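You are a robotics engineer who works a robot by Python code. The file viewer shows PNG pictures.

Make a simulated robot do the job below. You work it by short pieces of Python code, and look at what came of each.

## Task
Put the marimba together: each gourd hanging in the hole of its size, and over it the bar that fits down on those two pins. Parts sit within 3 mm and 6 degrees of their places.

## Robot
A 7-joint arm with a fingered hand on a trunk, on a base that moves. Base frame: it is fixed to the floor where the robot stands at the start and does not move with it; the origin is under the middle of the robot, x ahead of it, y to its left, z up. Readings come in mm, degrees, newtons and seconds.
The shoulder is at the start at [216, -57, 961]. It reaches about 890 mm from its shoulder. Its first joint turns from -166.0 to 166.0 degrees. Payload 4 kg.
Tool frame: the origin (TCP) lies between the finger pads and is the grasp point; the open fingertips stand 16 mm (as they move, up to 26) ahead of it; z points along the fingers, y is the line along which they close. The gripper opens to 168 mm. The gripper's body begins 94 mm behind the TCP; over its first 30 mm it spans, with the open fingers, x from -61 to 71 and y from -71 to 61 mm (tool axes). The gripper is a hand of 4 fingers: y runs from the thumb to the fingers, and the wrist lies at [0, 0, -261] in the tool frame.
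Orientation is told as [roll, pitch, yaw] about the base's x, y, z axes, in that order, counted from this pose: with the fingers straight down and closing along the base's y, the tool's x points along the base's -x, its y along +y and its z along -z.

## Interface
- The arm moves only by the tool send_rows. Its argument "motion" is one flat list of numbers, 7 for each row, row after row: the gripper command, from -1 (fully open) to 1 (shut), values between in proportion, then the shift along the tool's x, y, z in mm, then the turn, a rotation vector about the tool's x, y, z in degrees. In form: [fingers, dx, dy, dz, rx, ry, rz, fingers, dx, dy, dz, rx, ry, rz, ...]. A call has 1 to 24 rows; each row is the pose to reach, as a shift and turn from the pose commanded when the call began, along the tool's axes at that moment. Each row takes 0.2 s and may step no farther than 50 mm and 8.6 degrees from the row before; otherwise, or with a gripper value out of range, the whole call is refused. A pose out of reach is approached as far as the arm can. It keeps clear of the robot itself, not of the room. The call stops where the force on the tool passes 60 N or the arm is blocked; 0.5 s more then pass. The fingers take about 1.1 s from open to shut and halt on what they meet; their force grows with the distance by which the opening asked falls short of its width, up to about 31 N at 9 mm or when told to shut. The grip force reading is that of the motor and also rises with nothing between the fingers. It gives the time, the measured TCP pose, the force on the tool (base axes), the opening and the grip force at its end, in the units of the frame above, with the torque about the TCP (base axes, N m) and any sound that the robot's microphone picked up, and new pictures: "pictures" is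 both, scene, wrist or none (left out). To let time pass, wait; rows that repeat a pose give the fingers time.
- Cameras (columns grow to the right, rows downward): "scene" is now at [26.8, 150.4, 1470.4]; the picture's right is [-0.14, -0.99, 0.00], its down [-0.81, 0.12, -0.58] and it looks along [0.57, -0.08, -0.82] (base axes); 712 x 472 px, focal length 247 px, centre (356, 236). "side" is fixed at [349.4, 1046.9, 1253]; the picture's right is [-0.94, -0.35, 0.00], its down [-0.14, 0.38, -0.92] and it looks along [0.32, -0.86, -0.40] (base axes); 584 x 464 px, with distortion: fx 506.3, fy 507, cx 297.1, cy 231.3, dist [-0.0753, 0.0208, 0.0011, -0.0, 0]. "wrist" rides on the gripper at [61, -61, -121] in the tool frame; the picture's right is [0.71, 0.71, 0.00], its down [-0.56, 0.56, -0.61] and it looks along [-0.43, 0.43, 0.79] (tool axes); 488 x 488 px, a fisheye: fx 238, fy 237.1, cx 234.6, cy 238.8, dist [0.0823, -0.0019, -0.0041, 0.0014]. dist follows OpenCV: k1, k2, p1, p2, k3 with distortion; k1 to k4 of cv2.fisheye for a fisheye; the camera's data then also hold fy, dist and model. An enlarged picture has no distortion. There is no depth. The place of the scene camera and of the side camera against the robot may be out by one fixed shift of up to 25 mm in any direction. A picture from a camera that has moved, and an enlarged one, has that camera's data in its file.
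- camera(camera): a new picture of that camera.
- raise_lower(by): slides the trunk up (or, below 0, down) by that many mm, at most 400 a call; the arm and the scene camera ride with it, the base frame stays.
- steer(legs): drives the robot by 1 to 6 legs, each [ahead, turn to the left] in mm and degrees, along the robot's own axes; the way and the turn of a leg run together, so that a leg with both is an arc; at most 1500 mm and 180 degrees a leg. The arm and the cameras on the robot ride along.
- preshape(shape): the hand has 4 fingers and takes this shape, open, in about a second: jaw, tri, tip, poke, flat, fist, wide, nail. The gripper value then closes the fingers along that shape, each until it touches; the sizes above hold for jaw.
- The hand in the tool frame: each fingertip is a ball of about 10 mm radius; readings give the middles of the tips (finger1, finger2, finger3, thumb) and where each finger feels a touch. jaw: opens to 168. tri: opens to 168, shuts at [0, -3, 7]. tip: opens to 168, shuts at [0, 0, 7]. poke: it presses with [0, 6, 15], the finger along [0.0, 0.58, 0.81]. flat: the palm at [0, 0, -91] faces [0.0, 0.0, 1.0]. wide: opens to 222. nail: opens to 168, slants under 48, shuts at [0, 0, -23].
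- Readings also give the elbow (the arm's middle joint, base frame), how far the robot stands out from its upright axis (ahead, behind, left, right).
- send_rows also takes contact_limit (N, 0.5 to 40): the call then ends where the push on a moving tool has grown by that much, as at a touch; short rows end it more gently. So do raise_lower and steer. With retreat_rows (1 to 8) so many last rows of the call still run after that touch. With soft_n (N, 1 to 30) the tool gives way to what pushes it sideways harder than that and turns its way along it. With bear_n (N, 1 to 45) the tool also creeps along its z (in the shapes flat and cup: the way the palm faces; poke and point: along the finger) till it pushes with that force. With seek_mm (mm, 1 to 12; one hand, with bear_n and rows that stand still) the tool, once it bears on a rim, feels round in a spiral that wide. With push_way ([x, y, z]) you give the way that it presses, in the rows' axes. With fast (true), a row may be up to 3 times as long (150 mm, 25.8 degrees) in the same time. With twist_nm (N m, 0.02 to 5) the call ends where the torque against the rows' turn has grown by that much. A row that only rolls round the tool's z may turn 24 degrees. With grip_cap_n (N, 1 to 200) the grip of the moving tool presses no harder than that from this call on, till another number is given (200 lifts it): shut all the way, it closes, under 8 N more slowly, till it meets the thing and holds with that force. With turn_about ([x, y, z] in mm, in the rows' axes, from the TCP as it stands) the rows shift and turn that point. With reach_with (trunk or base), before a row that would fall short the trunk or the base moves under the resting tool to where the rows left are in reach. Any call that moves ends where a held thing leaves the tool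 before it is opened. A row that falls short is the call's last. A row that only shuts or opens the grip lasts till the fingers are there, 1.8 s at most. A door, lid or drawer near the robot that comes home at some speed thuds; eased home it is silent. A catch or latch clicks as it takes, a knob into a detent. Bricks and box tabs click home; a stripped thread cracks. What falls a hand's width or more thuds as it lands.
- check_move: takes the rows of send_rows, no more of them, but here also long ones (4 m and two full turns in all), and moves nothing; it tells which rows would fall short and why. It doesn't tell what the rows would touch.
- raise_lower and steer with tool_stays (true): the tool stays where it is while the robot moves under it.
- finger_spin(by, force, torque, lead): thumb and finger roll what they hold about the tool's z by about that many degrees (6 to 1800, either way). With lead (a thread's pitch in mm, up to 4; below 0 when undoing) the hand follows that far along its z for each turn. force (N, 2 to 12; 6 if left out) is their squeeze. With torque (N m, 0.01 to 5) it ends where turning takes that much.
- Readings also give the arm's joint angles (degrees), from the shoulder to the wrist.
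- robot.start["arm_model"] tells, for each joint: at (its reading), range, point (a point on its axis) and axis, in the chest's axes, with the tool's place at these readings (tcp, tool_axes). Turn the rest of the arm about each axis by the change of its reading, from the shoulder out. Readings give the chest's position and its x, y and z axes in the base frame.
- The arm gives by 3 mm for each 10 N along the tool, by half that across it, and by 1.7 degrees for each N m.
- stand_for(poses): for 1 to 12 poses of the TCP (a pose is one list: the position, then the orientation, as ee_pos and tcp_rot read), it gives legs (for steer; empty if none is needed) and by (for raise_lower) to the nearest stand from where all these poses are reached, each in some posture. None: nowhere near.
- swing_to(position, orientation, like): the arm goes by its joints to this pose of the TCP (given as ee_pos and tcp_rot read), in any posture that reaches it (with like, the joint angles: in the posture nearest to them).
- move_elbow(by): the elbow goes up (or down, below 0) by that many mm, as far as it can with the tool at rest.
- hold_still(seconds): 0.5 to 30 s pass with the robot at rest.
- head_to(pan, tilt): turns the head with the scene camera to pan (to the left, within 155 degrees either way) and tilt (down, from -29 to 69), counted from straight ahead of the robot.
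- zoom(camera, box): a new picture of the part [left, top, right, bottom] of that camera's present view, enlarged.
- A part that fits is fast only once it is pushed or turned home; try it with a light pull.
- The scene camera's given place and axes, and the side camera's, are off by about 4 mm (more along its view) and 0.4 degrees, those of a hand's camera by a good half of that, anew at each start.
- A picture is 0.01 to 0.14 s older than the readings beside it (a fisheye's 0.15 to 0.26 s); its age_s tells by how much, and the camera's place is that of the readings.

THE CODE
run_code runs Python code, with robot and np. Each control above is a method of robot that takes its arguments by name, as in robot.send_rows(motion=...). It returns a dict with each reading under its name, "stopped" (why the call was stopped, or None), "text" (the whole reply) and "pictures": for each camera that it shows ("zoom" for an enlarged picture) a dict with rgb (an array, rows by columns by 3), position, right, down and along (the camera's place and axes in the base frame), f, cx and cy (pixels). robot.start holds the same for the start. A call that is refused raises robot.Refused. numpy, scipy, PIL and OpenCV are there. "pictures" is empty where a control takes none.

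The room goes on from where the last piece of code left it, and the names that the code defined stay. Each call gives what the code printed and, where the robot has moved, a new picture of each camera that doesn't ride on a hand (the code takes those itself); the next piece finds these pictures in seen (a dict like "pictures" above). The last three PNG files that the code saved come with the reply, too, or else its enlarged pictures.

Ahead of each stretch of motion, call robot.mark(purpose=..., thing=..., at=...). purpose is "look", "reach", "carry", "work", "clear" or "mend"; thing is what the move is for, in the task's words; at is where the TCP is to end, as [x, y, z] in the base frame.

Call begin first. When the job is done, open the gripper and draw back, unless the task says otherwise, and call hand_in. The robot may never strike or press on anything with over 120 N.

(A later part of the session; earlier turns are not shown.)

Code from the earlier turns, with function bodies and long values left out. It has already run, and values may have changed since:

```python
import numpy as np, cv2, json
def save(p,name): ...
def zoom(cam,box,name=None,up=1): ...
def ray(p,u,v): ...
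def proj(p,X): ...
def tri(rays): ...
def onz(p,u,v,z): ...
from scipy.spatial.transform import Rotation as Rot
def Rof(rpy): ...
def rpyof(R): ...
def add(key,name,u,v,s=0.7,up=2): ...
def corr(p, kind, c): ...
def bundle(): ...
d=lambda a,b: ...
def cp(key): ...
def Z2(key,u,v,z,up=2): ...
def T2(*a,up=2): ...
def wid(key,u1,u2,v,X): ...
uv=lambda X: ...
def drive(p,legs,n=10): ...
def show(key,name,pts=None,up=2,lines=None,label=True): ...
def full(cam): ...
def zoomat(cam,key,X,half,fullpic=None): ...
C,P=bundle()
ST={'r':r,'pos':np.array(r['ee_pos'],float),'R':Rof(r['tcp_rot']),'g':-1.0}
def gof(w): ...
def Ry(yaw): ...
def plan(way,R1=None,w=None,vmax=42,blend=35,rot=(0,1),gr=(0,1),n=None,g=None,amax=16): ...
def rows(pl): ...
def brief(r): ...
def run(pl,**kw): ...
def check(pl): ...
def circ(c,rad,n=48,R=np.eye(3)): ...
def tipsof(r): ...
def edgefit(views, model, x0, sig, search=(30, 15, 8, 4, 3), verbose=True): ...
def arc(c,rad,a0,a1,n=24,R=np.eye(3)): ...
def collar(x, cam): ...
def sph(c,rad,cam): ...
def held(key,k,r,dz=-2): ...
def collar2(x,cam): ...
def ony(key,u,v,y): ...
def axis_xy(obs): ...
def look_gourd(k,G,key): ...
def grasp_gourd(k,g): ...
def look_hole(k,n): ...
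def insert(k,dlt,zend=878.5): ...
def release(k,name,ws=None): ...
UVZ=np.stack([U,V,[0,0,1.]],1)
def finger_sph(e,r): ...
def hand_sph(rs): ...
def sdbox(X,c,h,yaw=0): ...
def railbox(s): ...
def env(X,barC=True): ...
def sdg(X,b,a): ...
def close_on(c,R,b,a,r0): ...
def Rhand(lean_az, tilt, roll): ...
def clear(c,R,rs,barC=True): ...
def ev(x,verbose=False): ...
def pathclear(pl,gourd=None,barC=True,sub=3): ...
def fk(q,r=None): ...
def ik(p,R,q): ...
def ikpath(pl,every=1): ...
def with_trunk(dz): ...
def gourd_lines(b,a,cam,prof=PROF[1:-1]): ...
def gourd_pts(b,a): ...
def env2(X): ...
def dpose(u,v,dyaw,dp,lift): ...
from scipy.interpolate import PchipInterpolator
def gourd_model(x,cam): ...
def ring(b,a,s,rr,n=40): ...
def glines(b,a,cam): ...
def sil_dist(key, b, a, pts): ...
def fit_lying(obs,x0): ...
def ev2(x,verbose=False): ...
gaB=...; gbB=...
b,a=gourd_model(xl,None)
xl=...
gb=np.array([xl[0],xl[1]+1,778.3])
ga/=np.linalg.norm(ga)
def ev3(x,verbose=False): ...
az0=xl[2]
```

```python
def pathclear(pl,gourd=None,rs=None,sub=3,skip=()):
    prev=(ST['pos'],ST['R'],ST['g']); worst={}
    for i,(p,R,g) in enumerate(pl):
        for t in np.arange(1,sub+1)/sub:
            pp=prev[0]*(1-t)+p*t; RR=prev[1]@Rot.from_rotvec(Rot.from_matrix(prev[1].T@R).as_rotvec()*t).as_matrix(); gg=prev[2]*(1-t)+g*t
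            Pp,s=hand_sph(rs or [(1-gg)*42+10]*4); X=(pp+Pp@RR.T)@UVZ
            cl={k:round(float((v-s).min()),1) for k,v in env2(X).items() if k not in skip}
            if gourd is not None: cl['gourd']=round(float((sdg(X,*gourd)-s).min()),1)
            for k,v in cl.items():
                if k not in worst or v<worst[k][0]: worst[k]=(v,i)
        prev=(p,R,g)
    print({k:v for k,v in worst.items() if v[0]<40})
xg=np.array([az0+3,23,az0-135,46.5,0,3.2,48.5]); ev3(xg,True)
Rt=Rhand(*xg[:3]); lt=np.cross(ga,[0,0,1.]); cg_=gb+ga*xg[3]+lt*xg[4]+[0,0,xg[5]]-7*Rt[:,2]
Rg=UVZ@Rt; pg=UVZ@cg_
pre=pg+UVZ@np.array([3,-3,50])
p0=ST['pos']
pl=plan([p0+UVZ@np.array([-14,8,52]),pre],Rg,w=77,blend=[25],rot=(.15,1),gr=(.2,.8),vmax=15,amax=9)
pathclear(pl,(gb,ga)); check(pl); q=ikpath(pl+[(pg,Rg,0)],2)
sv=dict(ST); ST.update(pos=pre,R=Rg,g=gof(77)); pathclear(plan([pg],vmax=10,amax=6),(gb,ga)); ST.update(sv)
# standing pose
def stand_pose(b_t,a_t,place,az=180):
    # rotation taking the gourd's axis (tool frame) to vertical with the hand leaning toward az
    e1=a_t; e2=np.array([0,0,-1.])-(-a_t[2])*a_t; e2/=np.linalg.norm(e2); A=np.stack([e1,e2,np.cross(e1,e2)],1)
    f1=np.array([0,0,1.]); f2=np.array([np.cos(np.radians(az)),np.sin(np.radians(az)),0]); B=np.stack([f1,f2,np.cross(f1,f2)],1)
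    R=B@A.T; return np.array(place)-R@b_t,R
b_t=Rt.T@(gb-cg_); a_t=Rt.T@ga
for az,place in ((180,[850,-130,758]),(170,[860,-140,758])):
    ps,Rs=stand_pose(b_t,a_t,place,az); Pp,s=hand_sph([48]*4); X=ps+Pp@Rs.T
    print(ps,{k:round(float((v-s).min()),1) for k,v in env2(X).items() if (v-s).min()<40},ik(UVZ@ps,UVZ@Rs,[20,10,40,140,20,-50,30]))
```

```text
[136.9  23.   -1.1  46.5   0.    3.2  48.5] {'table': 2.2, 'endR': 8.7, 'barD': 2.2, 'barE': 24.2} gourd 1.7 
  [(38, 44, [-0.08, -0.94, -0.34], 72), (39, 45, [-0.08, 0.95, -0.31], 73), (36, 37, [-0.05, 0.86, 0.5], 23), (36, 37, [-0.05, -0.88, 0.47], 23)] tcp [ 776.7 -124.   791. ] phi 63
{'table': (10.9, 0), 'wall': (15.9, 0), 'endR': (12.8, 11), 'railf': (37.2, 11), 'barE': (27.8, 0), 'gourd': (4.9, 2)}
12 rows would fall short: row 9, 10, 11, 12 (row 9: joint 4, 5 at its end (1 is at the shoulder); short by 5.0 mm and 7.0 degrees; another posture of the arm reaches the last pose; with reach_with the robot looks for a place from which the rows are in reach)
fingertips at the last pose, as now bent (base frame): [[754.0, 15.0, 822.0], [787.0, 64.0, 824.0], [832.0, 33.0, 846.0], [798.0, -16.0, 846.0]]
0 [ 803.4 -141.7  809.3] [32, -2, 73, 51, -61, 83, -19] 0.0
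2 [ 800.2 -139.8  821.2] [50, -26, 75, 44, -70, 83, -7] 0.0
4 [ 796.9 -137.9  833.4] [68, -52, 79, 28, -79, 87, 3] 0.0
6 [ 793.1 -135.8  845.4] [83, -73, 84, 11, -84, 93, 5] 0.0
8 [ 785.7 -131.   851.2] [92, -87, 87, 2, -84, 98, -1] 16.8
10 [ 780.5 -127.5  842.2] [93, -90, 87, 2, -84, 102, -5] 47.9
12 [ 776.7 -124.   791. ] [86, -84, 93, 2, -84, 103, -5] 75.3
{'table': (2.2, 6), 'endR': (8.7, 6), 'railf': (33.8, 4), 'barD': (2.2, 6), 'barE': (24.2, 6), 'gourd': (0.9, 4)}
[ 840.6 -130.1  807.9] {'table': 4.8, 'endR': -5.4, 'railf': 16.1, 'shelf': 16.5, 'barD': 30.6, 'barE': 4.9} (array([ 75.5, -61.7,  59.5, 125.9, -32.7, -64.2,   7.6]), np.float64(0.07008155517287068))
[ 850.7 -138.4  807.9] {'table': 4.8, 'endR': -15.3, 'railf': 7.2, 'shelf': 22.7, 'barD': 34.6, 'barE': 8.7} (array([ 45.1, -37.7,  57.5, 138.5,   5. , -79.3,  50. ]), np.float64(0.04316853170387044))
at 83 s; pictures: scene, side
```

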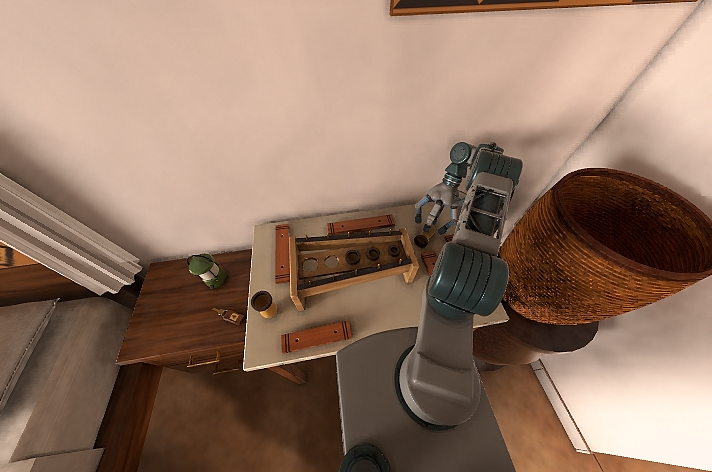

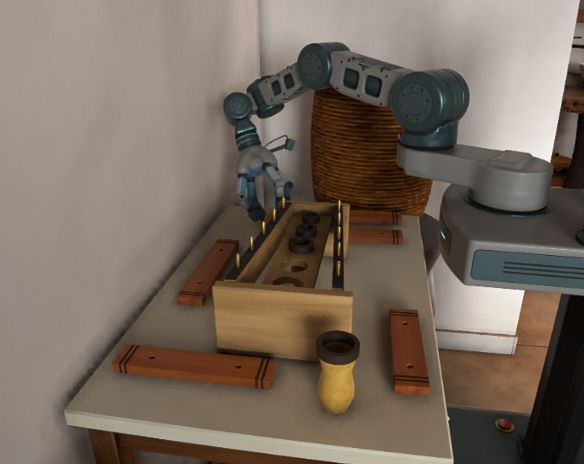

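```python
def plan_keys(keys,N,ease=2.5):
    # keys: list of (pos,R,g) after the present pose; pchip in position and rotation vector (base axes, from the present pose)
    K=[np.r_[ST['pos'],0,0,0,ST['g']]]+[np.r_[p,np.degrees(Rot.from_matrix(R@ST['R'].T).as_rotvec()),g] for p,R,g in keys]; K=np.array(K)
    dd=np.diff(K,axis=0); tt=np.r_[0,np.cumsum(np.hypot(np.linalg.norm(dd[:,:3],axis=1),4*np.linalg.norm(dd[:,3:6],axis=1)))]
    F=PchipInterpolator(tt/tt[-1],K); k=np.arange(N); st=np.minimum(np.minimum(k+.6,N-k-.5),ease); f=np.cumsum(st)/st.sum()
    return [(x[:3],Rot.from_rotvec(np.radians(x[3:6])).as_matrix()@ST['R'],float(np.clip(x[6],-1,1))) for x in F(f)]
cands={}
for name,(d1,az1,t1,ro) in dict(a=([-30,18,40],-43,31,-44),b=([-30,10,42],-30,28,-40),c=([-35,15,45],-25,22,-35),d=([-22,10,35],-20,26,-40)).items():
    k1=(p0+UVZ@np.array(d1,float),UVZ@Rhand(az1,t1,ro),gof(68))
    k2=(pre+UVZ@np.array([0,0,14.]),UVZ@Rhand(0,4,-20),gof(74))
    pl=plan_keys([k1,k2,(pre,Rg,gof(77))],14); cands[name]=pl
    print(name); pathclear(pl,(gb,ga)); check(pl); q=ikpath(pl+[(pg,Rg,0)],4)
```

```text
a
{'table': (12.3, 0), 'wall': (17.4, 0), 'endR': (12.8, 13), 'railf': (37.2, 13), 'barE': (29.3, 0), 'gourd': (-6.6, 1)}
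14 rows would fall short: row 10, 11, 12, 13, 14 (row 10: joint 4, 5 at its end (1 is at the shoulder); short by 2.0 mm and 5.0 degrees; another posture of the arm reaches the last pose; with reach_with the robot looks for a place from which the rows are in reach)
fingertips at the last pose, as now bent (base frame): [[754.0, 15.0, 822.0], [787.0, 64.0, 824.0], [832.0, 33.0, 846.0], [798.0, -16.0, 846.0]]
0 [ 799.  -139.   813.5] [38, -10, 71, 53, -59, 82, -19] 0.0
4 [ 775.9 -125.   852.1] [67, -49, 66, 52, -61, 80, -13] 0.0
8 [ 779.7 -127.   854.5] [99, -91, 87, 2, -75, 93, -8] 0.0
12 [ 779.7 -127.   842. ] [93, -91, 87, 2, -84, 102, -7] 55.4
14 [ 776.7 -124.   791. ] [86, -84, 93, 2, -84, 103, -5] 75.3
b
{'table': (12.2, 0), 'wall': (16.8, 0), 'endR': (12.8, 13), 'railf': (37.2, 13), 'barE': (28.9, 0), 'gourd': (-3.4, 1)}
14 rows would fall short: row 10, 11, 12, 13, 14 (row 10: joint 4, 5 at its end (1 is at the shoulder); short by 3.0 mm and 6.0 degrees; another posture of the arm reaches the last pose; with reach_with the robot looks for a place from which the rows are in reach)
fingertips at the last pose, as now bent (base frame): [[754.0, 15.0, 822.0], [787.0, 64.0, 824.0], [832.0, 33.0, 846.0], [798.0, -16.0, 846.0]]
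0 [ 799.6 -140.7  813. ] [38, -10, 72, 51, -60, 83, -17] 0.0
4 [ 775.8 -129.6  852.5] [66, -51, 71, 42, -71, 87, -2] 0.0
8 [ 779.7 -127.   854.3] [96, -88, 87, 2, -84, 93, 0] 0.3
12 [ 779.7 -127.   842. ] [93, -91, 87, 2, -84, 102, -7] 55.6
14 [ 776.7 -124.   791. ] [86, -84, 93, 2, -84, 103, -5] 75.3
c
{'table': (11.9, 0), 'wall': (16.8, 0), 'endR': (12.8, 13), 'railf': (37.2, 13), 'barE': (28.7, 0), 'gourd': (-4.6, 1)}
14 rows would fall short: row 10, 11, 12, 13, 14 (row 10: joint 4, 5 at its end (1 is at the shoulder); short by 3.0 mm and 7.0 degrees; another posture of the arm reaches the last pose; with reach_with the robot looks for a place from which the rows are in reach)
fingertips at the last pose, as now bent (base frame): [[754.0, 15.0, 822.0], [787.0, 64.0, 824.0], [832.0, 33.0, 846.0], [798.0, -16.0, 846.0]]
0 [ 799.8 -140.3  812. ] [39, -12, 73, 51, -60, 83, -17] 0.0
4 [ 770.3 -126.6  853.1] [74, -61, 72, 37, -73, 88, 0] 0.0
8 [ 779.7 -127.   854.1] [96, -88, 87, 2, -84, 93, 0] 2.0
12 [ 779.7 -127.   841.9] [93, -91, 87, 2, -84, 102, -7] 55.7
14 [ 776.7 -124.   791. ] [86, -84, 93, 2, -84, 103, -5] 75.3
d
{'table': (11.8, 0), 'wall': (16.1, 0), 'endR': (12.8, 13), 'railf': (37.2, 13), 'barE': (28.6, 0), 'gourd': (-1.6, 1)}
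14 rows would fall short: row 10, 11, 12, 13, 14 (row 10: joint 4, 5 at its end (1 is at the shoulder); short by 2.0 mm and 6.0 degrees; another posture of the arm reaches the last pose; with reach_with the robot looks for a place from which the rows are in reach)
fingertips at the last pose, as now bent (base frame): [[754.0, 15.0, 822.0], [787.0, 64.0, 824.0], [832.0, 33.0, 846.0], [798.0, -16.0, 846.0]]
0 [ 801.  -140.7  811.5] [38, -11, 73, 50, -61, 83, -16] 0.0
4 [ 780.7 -129.6  848.7] [65, -51, 73, 39, -74, 90, 3] 0.0
8 [ 779.7 -127.   854.4] [97, -88, 87, 2, -84, 92, -1] 0.0
12 [ 779.7 -127.   842.1] [93, -91, 87, 2, -84, 102, -7] 55.5
14 [ 776.7 -124.   791. ] [86, -84, 93, 2, -84, 103, -5] 75.3
at 83 s; pictures: scene, side
```

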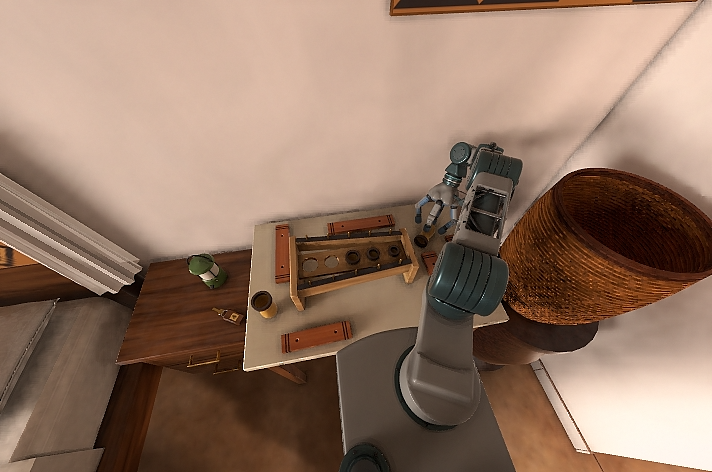

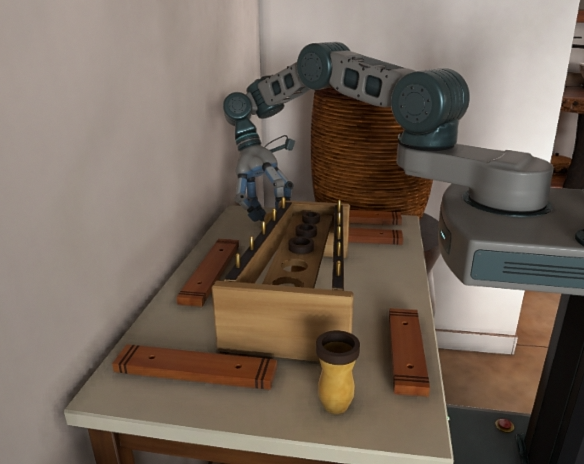

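```python
def simswing(qa,qb,rr,gourd=None,n=15):
    for t in np.linspace(0,1,n):
        p,R,pts=fk(np.array(qa)*(1-t)+np.array(qb)*t); Pp,s=hand_sph([rr]*4); X=(p+Pp@R.T)@UVZ
        cl={k:round(float((v-s).min())) for k,v in env2(X).items() if (v-s).min()<35}
        if gourd is not None: cl['gourd']=round(float((sdg(X,*gourd)-s).min()))
        print(round(t,2),uv(p),cl)
for seed in ([20,0,25,125,20,20,-100],[35,-25,25,125,10,20,-100],[10,10,25,125,10,20,-100]):
    q,e=ik(pre,Rg,seed); q2,e2=ik(pg,Rg,q); print(np.round(q),round(e,1),np.round(q2),round(e2,1))
qpre,_=ik(pre+[0,0,10],Rg,[25,-5,25,125,20,20,-100])
up=plan([p0+UVZ@np.array([-8,2,48])],w=77,vmax=15,amax=9,gr=(.2,1)); pathclear(up,(gb,ga)); check(up); qup=ikpath(up,9)
simswing(qup,qpre,48.5,(gb,ga))
```

```text
[  17.   -6.   18.  143.   12.   -1. -103.] 0.0 [  16.   -6.   30.  142.   12.  -12. -100.] 0.0
[ 31. -31.  19. 141.  15.   2. -94.] 0.0 [ 31. -31.  31. 139.  15.  -8. -90.] 0.0
[   9.    7.   18.  143.   10.   -2. -108.] 0.0 [   9.    7.   30.  142.   10.  -12. -106.] 0.0
{'table': (11.9, 0), 'wall': (16.0, 0), 'barE': (28.6, 0), 'gourd': (5.4, 1)}
5 rows every row is in reach
fingertips at the last pose, as now bent (base frame): [[776.0, 37.0, 870.0], [829.0, 53.0, 848.0], [836.0, -2.0, 827.0], [784.0, -18.0, 850.0]]
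0 [ 803.1 -141.8  812.3] [32, -1, 73, 51, -61, 83, -19] 0.0
4 [ 796.  -140.   855.1] [25, 7, 63, 61, -59, 85, -23] 0.0
0.0 [ 796.  -140.   855.1] {'wall': 24, 'gourd': 24}
0.07 [ 809.7 -115.2  855.4] {'wall': 24, 'gourd': 31}
0.14 [821.9 -94.1 854.5] {'wall': 26, 'gourd': 31}
0.21 [832.  -77.  852.4] {'wall': 31, 'endR': 35, 'gourd': 31}
0.29 [839.9 -64.  849.3] {'endR': 34, 'gourd': 35}
0.36 [845.  -55.1 845.3] {'endR': 33, 'gourd': 37}
0.43 [847.3 -50.3 840.9] {'endR': 28, 'gourd': 36}
0.5 [846.7 -49.6 836.4] {'endR': 18, 'gourd': 34}
0.57 [843.2 -52.6 832.6] {'endR': 8, 'railf': 29, 'gourd': 29}
0.64 [836.9 -59.1 830. ] {'endR': 2, 'railf': 26, 'gourd': 22}
0.71 [828.4 -68.8 829. ] {'endR': 8, 'railf': 30, 'gourd': 14}
0.79 [817.8 -81.  830.3] {'endR': 22, 'gourd': 11}
0.86 [805.8 -95.3 834.2] {'gourd': 0}
0.93 [ 793.  -110.9  841. ] {'endR': 23, 'gourd': 3}
1.0 [ 779.7 -127.   851. ] {'endR': 13, 'gourd': 24}
at 83 s; pictures: scene, side
```

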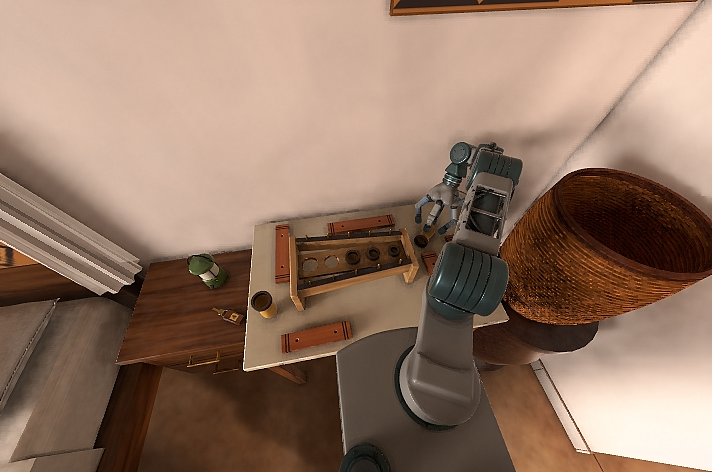

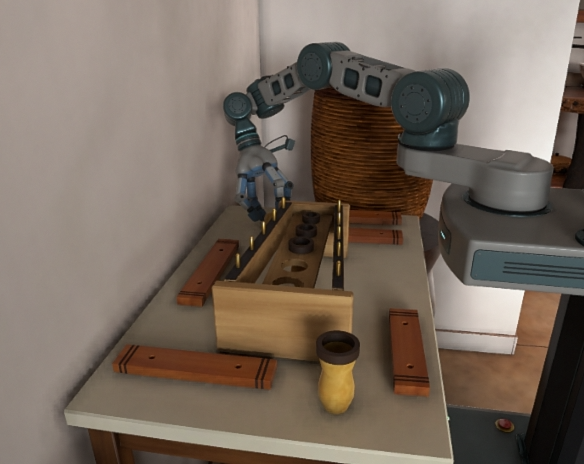

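```python
for name,(az1,t1,az2,t2) in dict(a=(-62,27,-130,14),b=(-58,25,-110,12),c=(-70,27,-140,18),d=(-55,22,-90,8)).items():
    k1=(p0+UVZ@np.array([-6,2,34.]),UVZ@Rhand(az1,t1,-38),gof(70))
    k2=(pre+UVZ@np.array([8,-5,14.]),UVZ@Rhand(az2,t2,-20),gof(75))
    pl=plan_keys([k1,k2,(pre,Rg,gof(77))],14); cands[name]=pl
    print(name); pathclear(pl,(gb,ga)); check(pl); q=ikpath(pl+[(pg,Rg,0)],4)
```

```text
a
{'table': (11.8, 0), 'wall': (17.6, 0), 'endR': (12.8, 13), 'railf': (37.2, 13), 'barE': (28.1, 0), 'gourd': (6.4, 1)}
14 rows every row is in reach
fingertips at the last pose, as now bent (base frame): [[754.0, 15.0, 822.0], [787.0, 64.0, 824.0], [832.0, 33.0, 846.0], [798.0, -16.0, 846.0]]
0 [ 803.3 -141.8  811.8] [36, -7, 72, 52, -59, 81, -20] 0.0
4 [ 793.8 -137.3  849.2] [89, -70, 70, 42, -57, 70, -25] 0.0
8 [ 785.6 -130.6  854.3] [125, -111, 88, 2, -47, 77, -43] 0.0
12 [ 780.  -127.1  842.1] [125, -135, 90, 2, 55, 70, -134] 16.4
14 [ 776.7 -124.   791. ] [125, -135, 96, 2, 48, 66, -127] 20.6
b
{'table': (11.9, 0), 'wall': (17.5, 0), 'endR': (12.8, 13), 'railf': (37.2, 13), 'barE': (28.2, 0), 'gourd': (6.7, 1)}
14 rows would fall short: row 11, 12, 13, 14 (row 11: the arm would meet the robot's body; short by 3.0 mm and 7.0 degrees; another posture of the arm reaches the last pose; with reach_with the robot looks for a place from which the rows are in reach)
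fingertips at the last pose, as now bent (base frame): [[754.0, 15.0, 822.0], [787.0, 64.0, 824.0], [832.0, 33.0, 846.0], [798.0, -16.0, 846.0]]
0 [ 803.3 -141.8  811.9] [38, -9, 72, 52, -59, 82, -20] 0.0
4 [ 793.3 -136.9  849.8] [87, -69, 73, 36, -63, 74, -18] 0.0
8 [ 784.9 -130.1  854. ] [118, -105, 88, 2, -54, 80, -37] 0.0
12 [ 779.9 -127.1  842.1] [125, -135, 90, 2, 55, 70, -135] 16.2
14 [ 776.7 -124.   791. ] [125, -135, 96, 2, 48, 66, -127] 20.6
c
{'table': (11.7, 0), 'wall': (17.9, 0), 'endR': (12.8, 13), 'railf': (37.2, 13), 'barE': (28.0, 0), 'gourd': (6.6, 1)}
14 rows would fall short: row 10, 11, 12, 13, 14 (row 10: the arm would meet the robot's body; short by 1.0 mm and 3.0 degrees; another posture of the arm reaches the last pose; with reach_with the robot looks for a place from which the rows are in reach)
fingertips at the last pose, as now bent (base frame): [[754.0, 15.0, 822.0], [787.0, 64.0, 824.0], [832.0, 33.0, 846.0], [798.0, -16.0, 846.0]]
0 [ 803.4 -141.9  811.4] [37, -8, 72, 53, -59, 81, -21] 0.0
4 [ 794.5 -137.8  848.1] [90, -70, 63, 56, -46, 62, -36] 0.0
8 [ 786.  -130.8  854.4] [120, -110, 57, 62, -16, 48, -73] 0.0
12 [ 780.  -127.1  842.1] [121, -128, 54, 72, 19, 36, -97] 0.0
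14 [ 776.7 -124.   791. ] [121, -129, 61, 72, 20, 30, -95] 0.0
d
{'table': (11.8, 0), 'wall': (17.4, 0), 'endR': (12.8, 13), 'railf': (37.2, 13), 'barE': (28.1, 0), 'gourd': (7.3, 1)}
14 rows every row is in reach
fingertips at the last pose, as now bent (base frame): [[754.0, 15.0, 822.0], [787.0, 64.0, 824.0], [832.0, 33.0, 846.0], [798.0, -16.0, 846.0]]
0 [ 803.4 -141.9  811.5] [39, -12, 72, 52, -59, 81, -19] 0.0
4 [ 793.7 -137.1  849.2] [85, -68, 74, 33, -65, 77, -14] 0.0
8 [ 784.7 -129.9  854. ] [117, -107, 87, 2, -45, 85, -43] 0.1
12 [ 779.9 -127.   842.2] [125, -135, 90, 2, 56, 70, -135] 15.5
14 [ 776.7 -124.   791. ] [125, -135, 96, 2, 48, 66, -127] 20.6
at 83 s; pictures: scene, side
```

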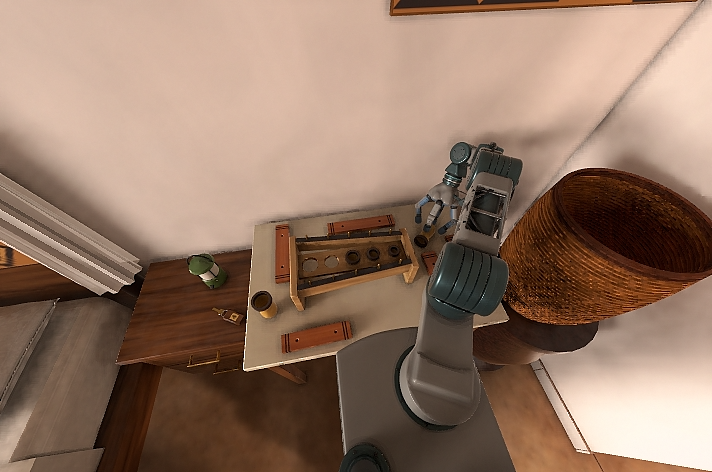

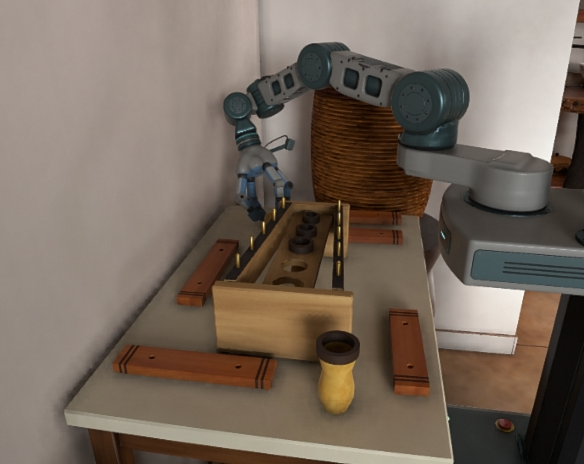

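```python
for zz,tl,uu,vv in ((885,8,790,-150),(900,0,785,-150)):
    pm=UVZ@np.array([uu,vv,zz]); Rm=UVZ@Rhand(-40,tl,-22)
    qm,e=ik(pm,Rm,[25,0,25,105,0,55,-70]); print(np.round(qm),e)
    simswing(qup,qm,48.5,(gb,ga),9)
```

```text
[ 27.  -5.  28. 105.  -4.  54. -89.] 0.0027793032989699797
0.0 [ 796.  -140.   855.1] {'wall': 24, 'gourd': 24}
0.12 [ 805.  -129.4  861.9] {'wall': 25, 'gourd': 34}
0.25 [ 812.  -122.   867.2] {'wall': 29, 'gourd': 45}
0.38 [ 816.5 -118.1  871.3] {'gourd': 49}
0.5 [ 818.1 -117.7  874.3] {'gourd': 51}
0.62 [ 816.5 -120.8  876.7] {'gourd': 54}
0.75 [ 811.3 -127.3  879. ] {'gourd': 59}
0.88 [ 802.5 -137.2  881.6] {'gourd': 66}
1.0 [ 790. -150.  885.] {'gourd': 71}
[ 27.  -6.  19. 115.  -0.  46. -90.] 0.005348164776764694
0.0 [ 796.  -140.   855.1] {'wall': 24, 'gourd': 24}
0.12 [ 807.8 -125.4  865. ] {'wall': 26, 'gourd': 38}
0.25 [ 816.9 -115.1  872.8] {'wall': 32, 'gourd': 50}
0.38 [ 822.5 -109.4  878.9] {'gourd': 53}
0.5 [ 824.2 -108.5  883.5] {'gourd': 57}
0.62 [ 821.4 -112.3  887.3] {'gourd': 62}
0.75 [ 813.9 -120.7  890.8] {'gourd': 68}
0.88 [ 801.8 -133.4  894.8] {'gourd': 73}
1.0 [ 785. -150.  900.] {'gourd': 80}
at 83 s; pictures: none, as the robot has not moved
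```

```python
r=run(up)
pm=UVZ@np.array([790,-150,885.]); Rm=UVZ@Rhand(-40,8,-22); qm,e=ik(pm,Rm,[25,0,25,105,0,55,-70])
r=robot.swing_to(position=pm.tolist(),orientation=rpyof(Rm).tolist(),like=qm.tolist()); ST.update(r=r,pos=pm,R=Rm); brief(r)
pl=plan([pre+UVZ@np.array([3,-8,22.]),pre],Rg,vmax=15,amax=9,blend=15); pathclear(pl,(gb,ga)); check(pl); q=ikpath(pl+[(pg,Rg,0)],2)
```

```text
{'stopped': None, 'time_s': 84.1, 'ee_pos': [807.6, 14.4, 855.0], 'tcp_rot': [-0.3, 31.1, -32.7], 'wrist_force': [-0.8, -0.4, -0.1], 'ft_torque': [-0.02, -0.01, 0.02], 'width': 77.0, 'gripper_force': 0.1, 'fingertips': [[47.7, 0.3, 6.9], [0.2, 48.6, 6.6], [-48.1, -0.1, 7.5], [0.0, -48.1, 5.8]], 'joint angles': [20.4, 13.7, 60.4, 63.9, -49.3, 84.9, -33.6], 'trunk travel left (down, up)': [-583.0, 7.0]}
  > joints allow a turn about the tool's z of: [0.0, 0.0]
off [-0.4 -3.4 -0.1]
{'stopped': None, 'time_s': 85.8, 'ee_pos': [803.0, 6.0, 884.5], 'tcp_rot': [2.4, 7.4, -10.4], 'wrist_force': [-0.1, -0.2, 0.1], 'ft_torque': [0.01, -0.04, 0.01], 'width': 77.3, 'gripper_force': 0.1, 'fingertips': [[47.7, 0.3, 6.9], [0.2, 48.6, 6.6], [-48.1, -0.1, 7.5], [0.0, -48.1, 5.8]], 'joint angles': [27.5, -5.0, 27.9, 105.4, -3.6, 54.1, -89.4], 'trunk travel left (down, up)': [-583.0, 7.0]}
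{'endR': (12.8, 5), 'railf': (37.2, 5), 'gourd': (16.2, 5)}
6 rows every row is in reach
fingertips at the last pose, as now bent (base frame): [[747.0, 16.0, 821.0], [786.0, 72.0, 822.0], [837.0, 36.0, 848.0], [798.0, -20.0, 848.0]]
0 [ 788.9 -147.7  881.6] [27, -7, 25, 110, -1, 49, -92] 0.0
2 [ 783.1 -135.6  862.4] [26, -12, 19, 126, 6, 29, -97] 0.0
4 [ 780.1 -128.   843.6] [24, -16, 18, 139, 11, 8, -99] 0.0
6 [ 776.7 -124.   791. ] [23, -17, 30, 141, 14, -10, -96] 0.0
at 86 s; pictures: scene, side
```

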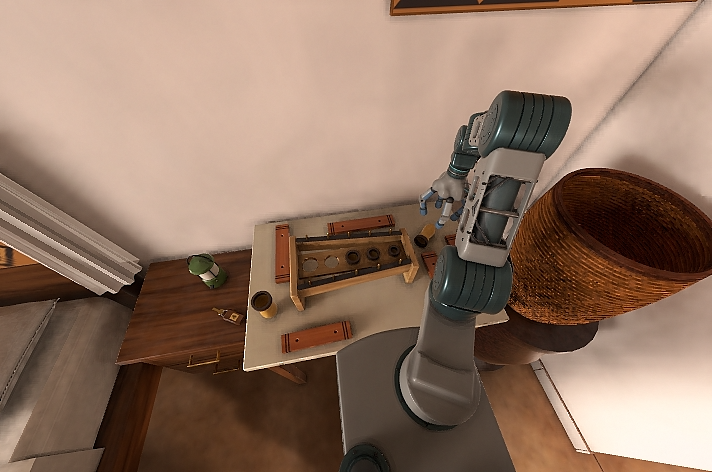

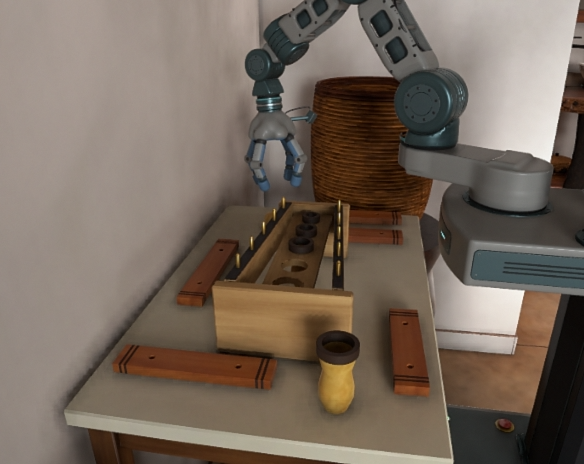

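```python
r=run(pl)
gbB,gaB=UVZ@gb,UVZ@ga
zoomat('wrist','w27',np.array([gbB,gbB+95*gaB]),50); show('w27','a.png',P,lines=glines(gbB,gaB,cp('w27')))
zoomat('scene','s27',np.array([gbB,gbB+95*gaB]),30); show('s27','b.png',lines=glines(gbB,gaB,cp('s27')))
```

```text
{'stopped': None, 'time_s': 87.4, 'ee_pos': [789.2, 25.9, 840.7], 'tcp_rot': [-15.6, -16.8, 12.5], 'wrist_force': [0.2, -0.6, -1.1], 'ft_torque': [0.01, 0.02, -0.03], 'width': 77.3, 'gripper_force': 0.0, 'fingertips': [[47.7, 0.3, 6.9], [0.2, 48.6, 6.6], [-48.1, -0.1, 7.5], [0.0, -48.1, 5.8]], 'joint angles': [23.4, -17.1, 17.9, 142.6, 12.9, 0.5, -99.1], 'trunk travel left (down, up)': [-583.0, 7.0]}
  > joints allow a turn about the tool's z of: [300.0, -80.0]
off [-0.3 -1.5 -0.3]
at 87 s; pictures: scene, side, a.png, b.png
```

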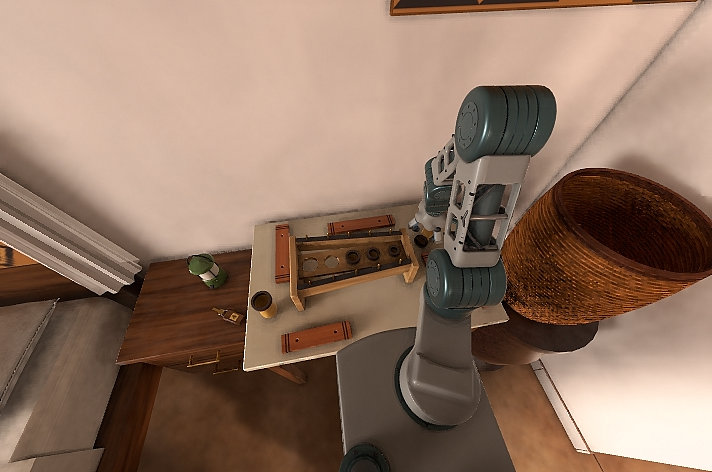

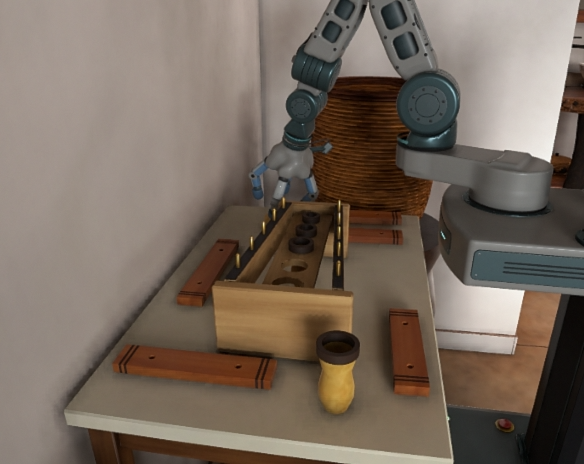

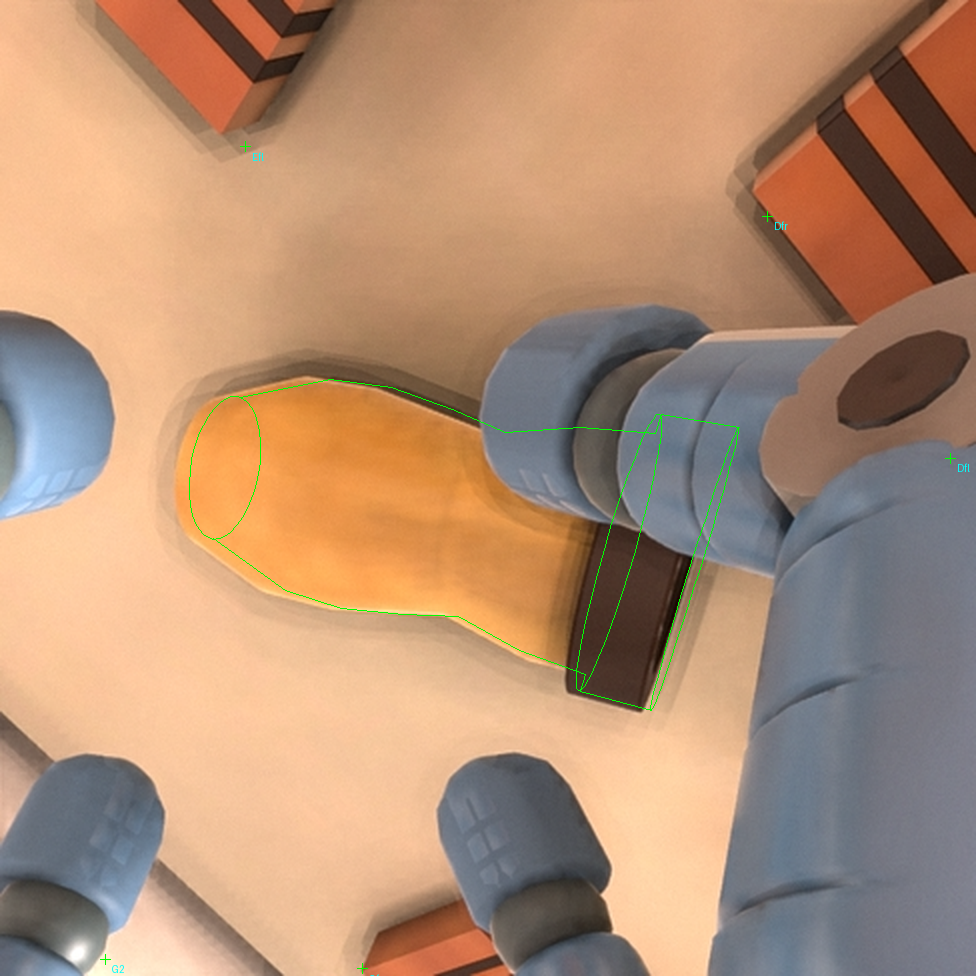

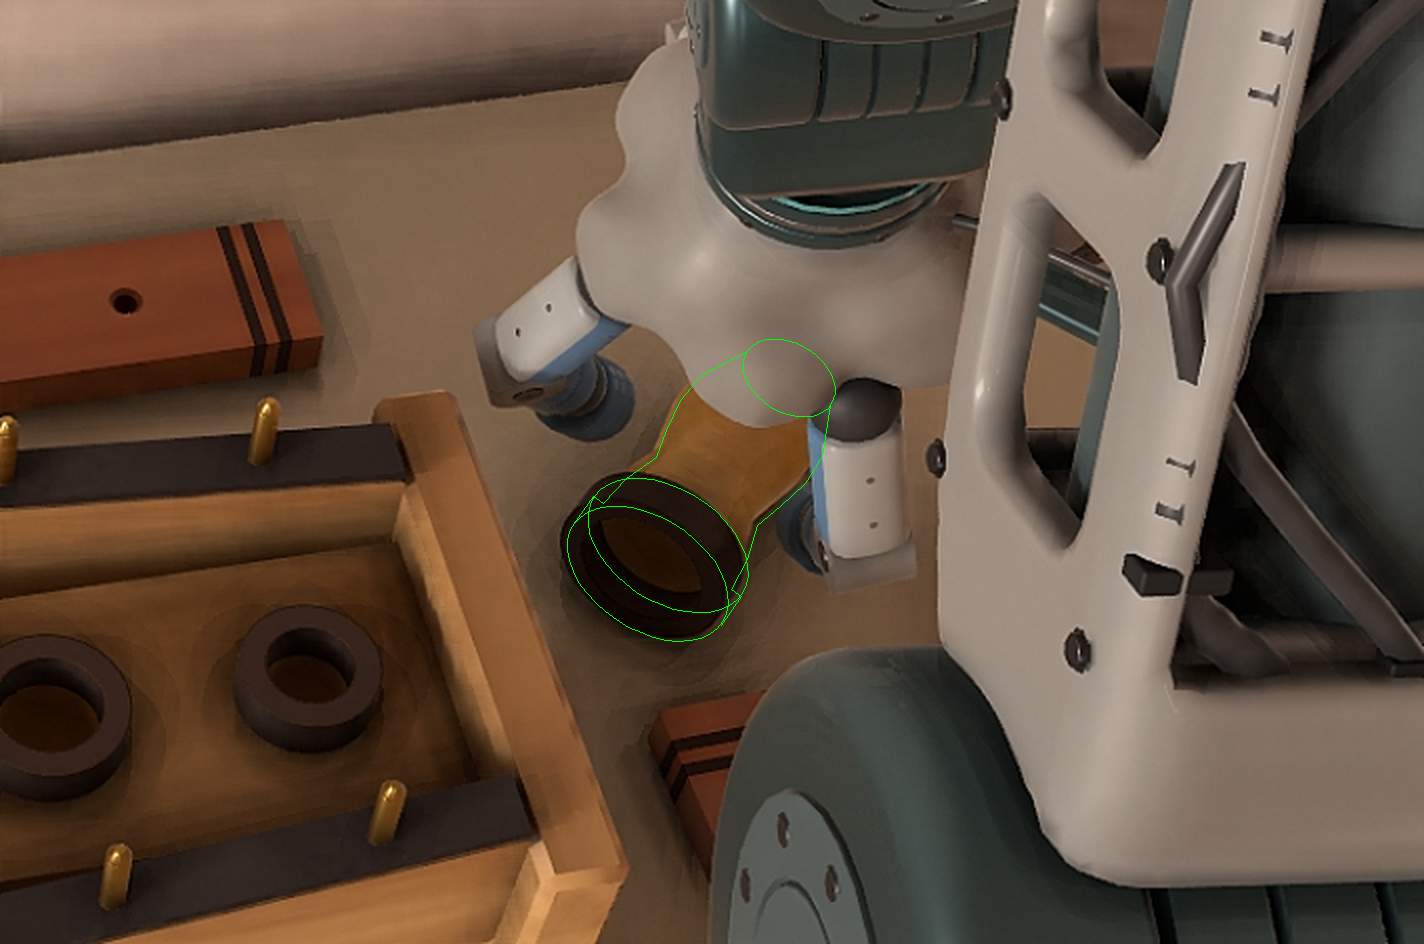

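```python
tg=pg+UVZ@np.array([1.0,0.5,0.3])
pl=plan([tg],vmax=8,amax=5)
r=run(pl,contact_limit=4)
zoomat('wrist','w28',np.array([gbB,gbB+95*gaB]),50); show('w28','a.png',lines=glines(gbB,gaB,cp('w28')))
print(uv(np.array(r['ee_pos'])))
```

```text
{'stopped': "stopped in row 8: the force on the tool changed by as much as was asked; the commanded pose now lies on the row's line, as far along as the tool got", 'time_s': 90.4, 'ee_pos': [785.9, 31.2, 791.9], 'tcp_rot': [-15.6, -16.7, 12.4], 'wrist_force': [-1.3, -0.7, 1.1], 'ft_torque': [-0.02, 0.03, -0.02], 'width': 77.3, 'gripper_force': 0.1, 'fingertips': [[47.7, 0.3, 6.9], [0.2, 48.6, 6.6], [-48.1, -0.1, 7.5], [0.0, -48.1, 5.8]], 'joint angles': [22.6, -17.1, 30.0, 141.1, 13.3, -9.6, -95.8], 'trunk travel left (down, up)': [-583.0, 7.0]}
  > touch: [[50.8, 5.2, 16.7], -, -, -]
  > joints allow a turn about the tool's z of: [300.0, -80.0]
  > stopped in row 8: the force on the tool changed by as much as was asked; the commanded pose now lies on the row's line, as far along as the tool got
off [-1.   0.8  0.6]
[ 776.9 -122.5  791.9]
at 90 s; pictures: scene, side, a.png
```

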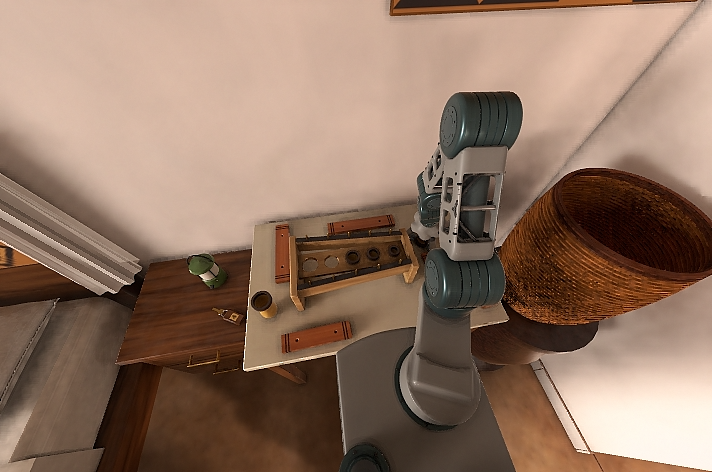

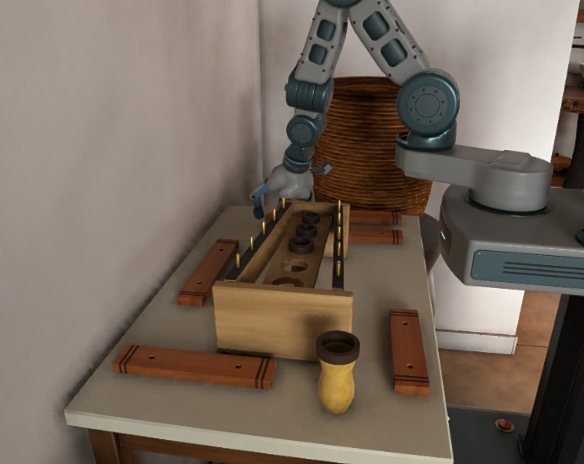

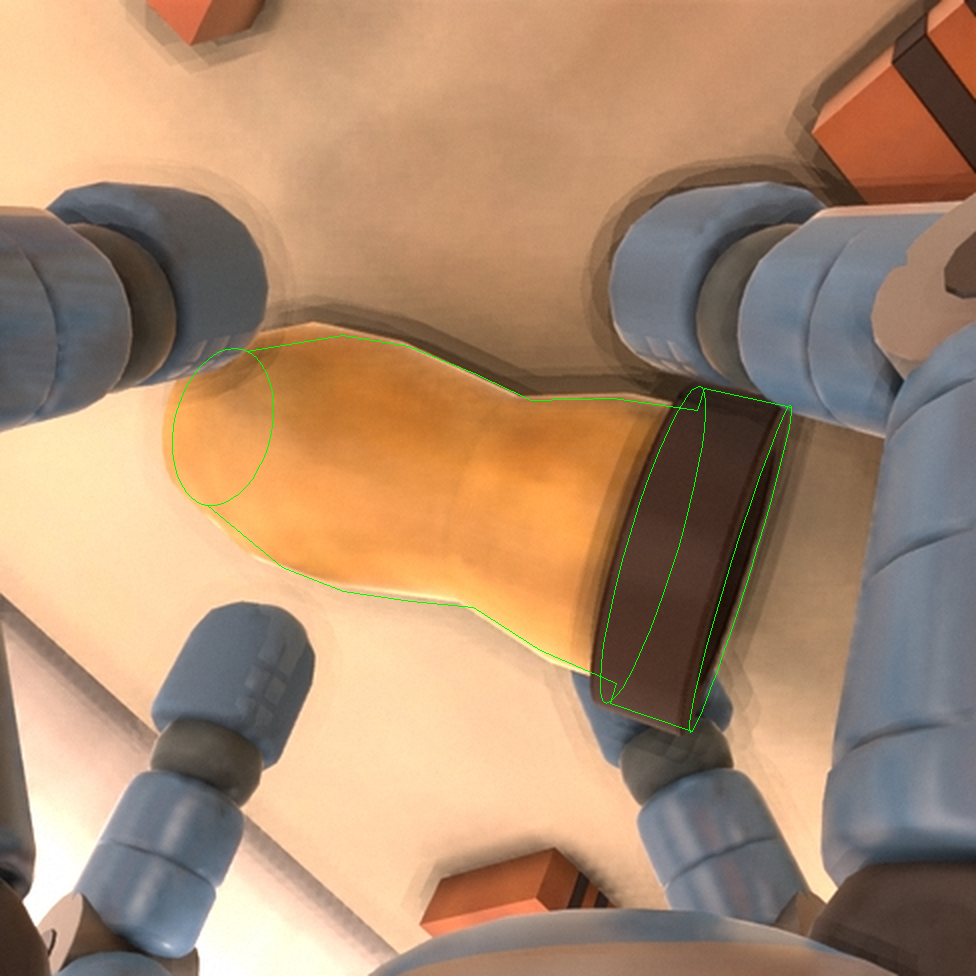

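```python
r=run([(ST['pos'].copy(),ST['R'],1.0)],grip_cap_n=10)
zoomat('wrist','w29',np.array([gbB,gbB+95*gaB]),50); show('w29','a.png',lines=glines(gbB,gaB,cp('w29')))
r0_=r
if 'touch' in r['text'] and '-, ' not in r['text'].split('touch:')[1].split('\n')[0]:
    r=run(plan([ST['pos']+UVZ@np.array([2,-3,14.])],vmax=6,amax=4))
    sh=np.array(r['ee_pos'])-r0_['ee_pos']
    zoomat('wrist','w30',np.array([gbB,gbB+95*gaB])+sh,50); show('w30','b.png',lines=glines(gbB+sh,gaB,cp('w30')))
```

```text
{'stopped': None, 'time_s': 91.7, 'ee_pos': [786.0, 31.2, 791.8], 'tcp_rot': [-15.6, -16.8, 12.4], 'wrist_force': [0.6, 0.7, 0.3], 'ft_torque': [0.02, -0.01, 0.01], 'width': 58.2, 'gripper_force': 10.5, 'fingertips': [[41.3, -0.9, 7.3], [0.4, 41.1, 6.3], [-35.2, 0.0, 6.9], [0.2, -35.7, 6.7]], 'joint angles': [22.6, -17.1, 30.0, 141.2, 13.3, -9.8, -95.8], 'trunk travel left (down, up)': [-583.0, 7.0]}
  > mean force: [0.04, -0.16, 0.15]
  > touch: [[41.6, 6.1, -5.0], [6.0, 40.9, -6.2], [-28.1, -5.0, 8.5], [-4.9, -30.1, 8.7]]
  > joints allow a turn about the tool's z of: [300.0, -80.0]
off [ 0.1  0.  -0.1]
{'stopped': None, 'time_s': 93.0, 'ee_pos': [790.3, 27.7, 806.9], 'tcp_rot': [-15.6, -16.7, 12.3], 'wrist_force': [-0.3, -0.5, -1.1], 'ft_torque': [0.0, -0.03, -0.03], 'width': 55.6, 'gripper_force': 10.1, 'fingertips': [[36.1, -0.6, 5.1], [-0.2, 34.4, 4.8], [-33.2, -0.1, 6.2], [0.4, -34.1, 6.5]], 'joint angles': [23.2, -17.1, 26.8, 141.2, 13.0, -6.6, -97.0], 'trunk travel left (down, up)': [-583.0, 7.0]}
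  > touch: [[40.3, 6.0, -9.1], [6.8, 40.3, -11.7], [-26.7, -4.4, 7.4], [-3.7, -29.0, 7.7]]
  > joints allow a turn about the tool's z of: [300.0, -80.0]
off [ 1.9 -0.9  1. ]
at 93 s; pictures: scene, side, a.png, b.png
```

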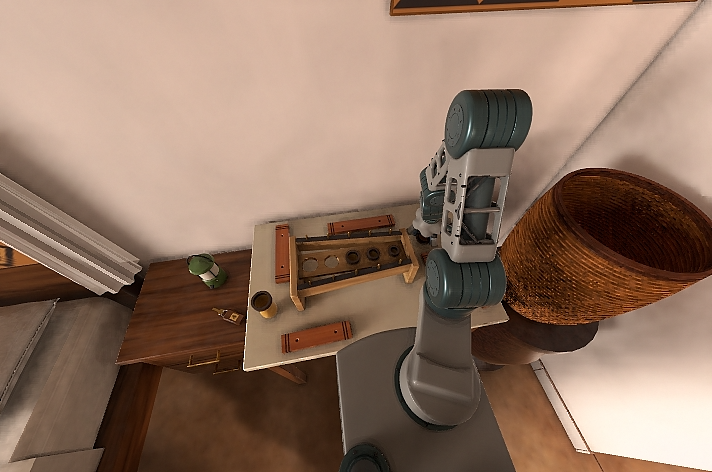

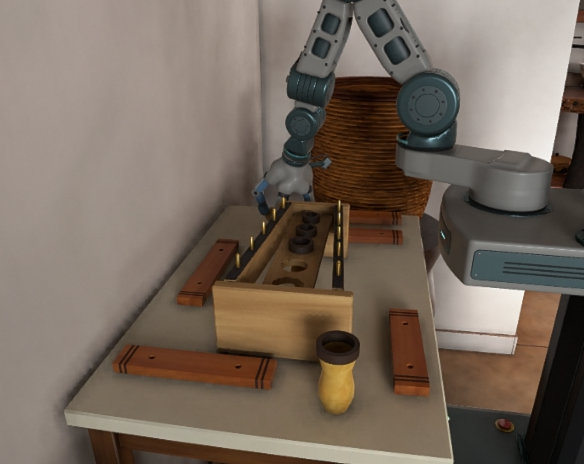

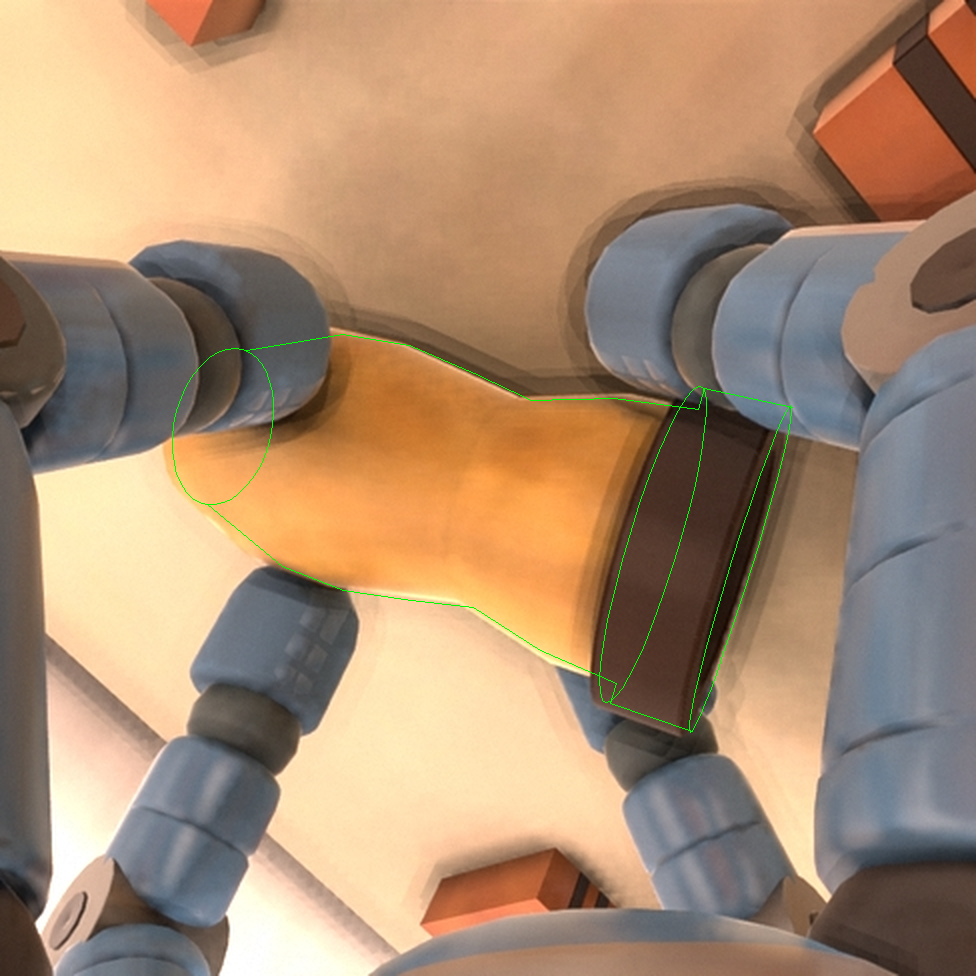

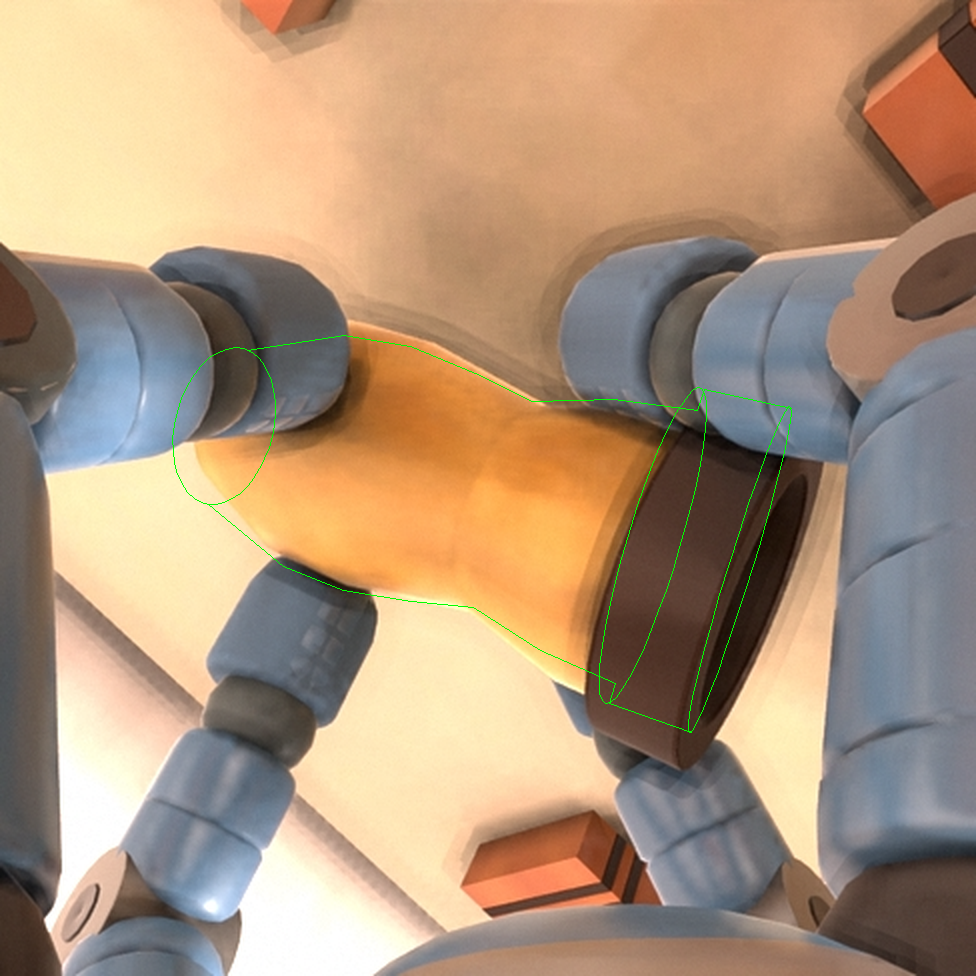

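```python
zoomat('wrist','w31',np.array([gbB,gbB+95*gaB])+sh,55); show('w31','a.png')
zoomat('scene','s31',np.array([gbB,gbB+95*gaB])+sh,30); show('s31','b.png')
```

```text
at 93 s; pictures: a.png, b.png
```

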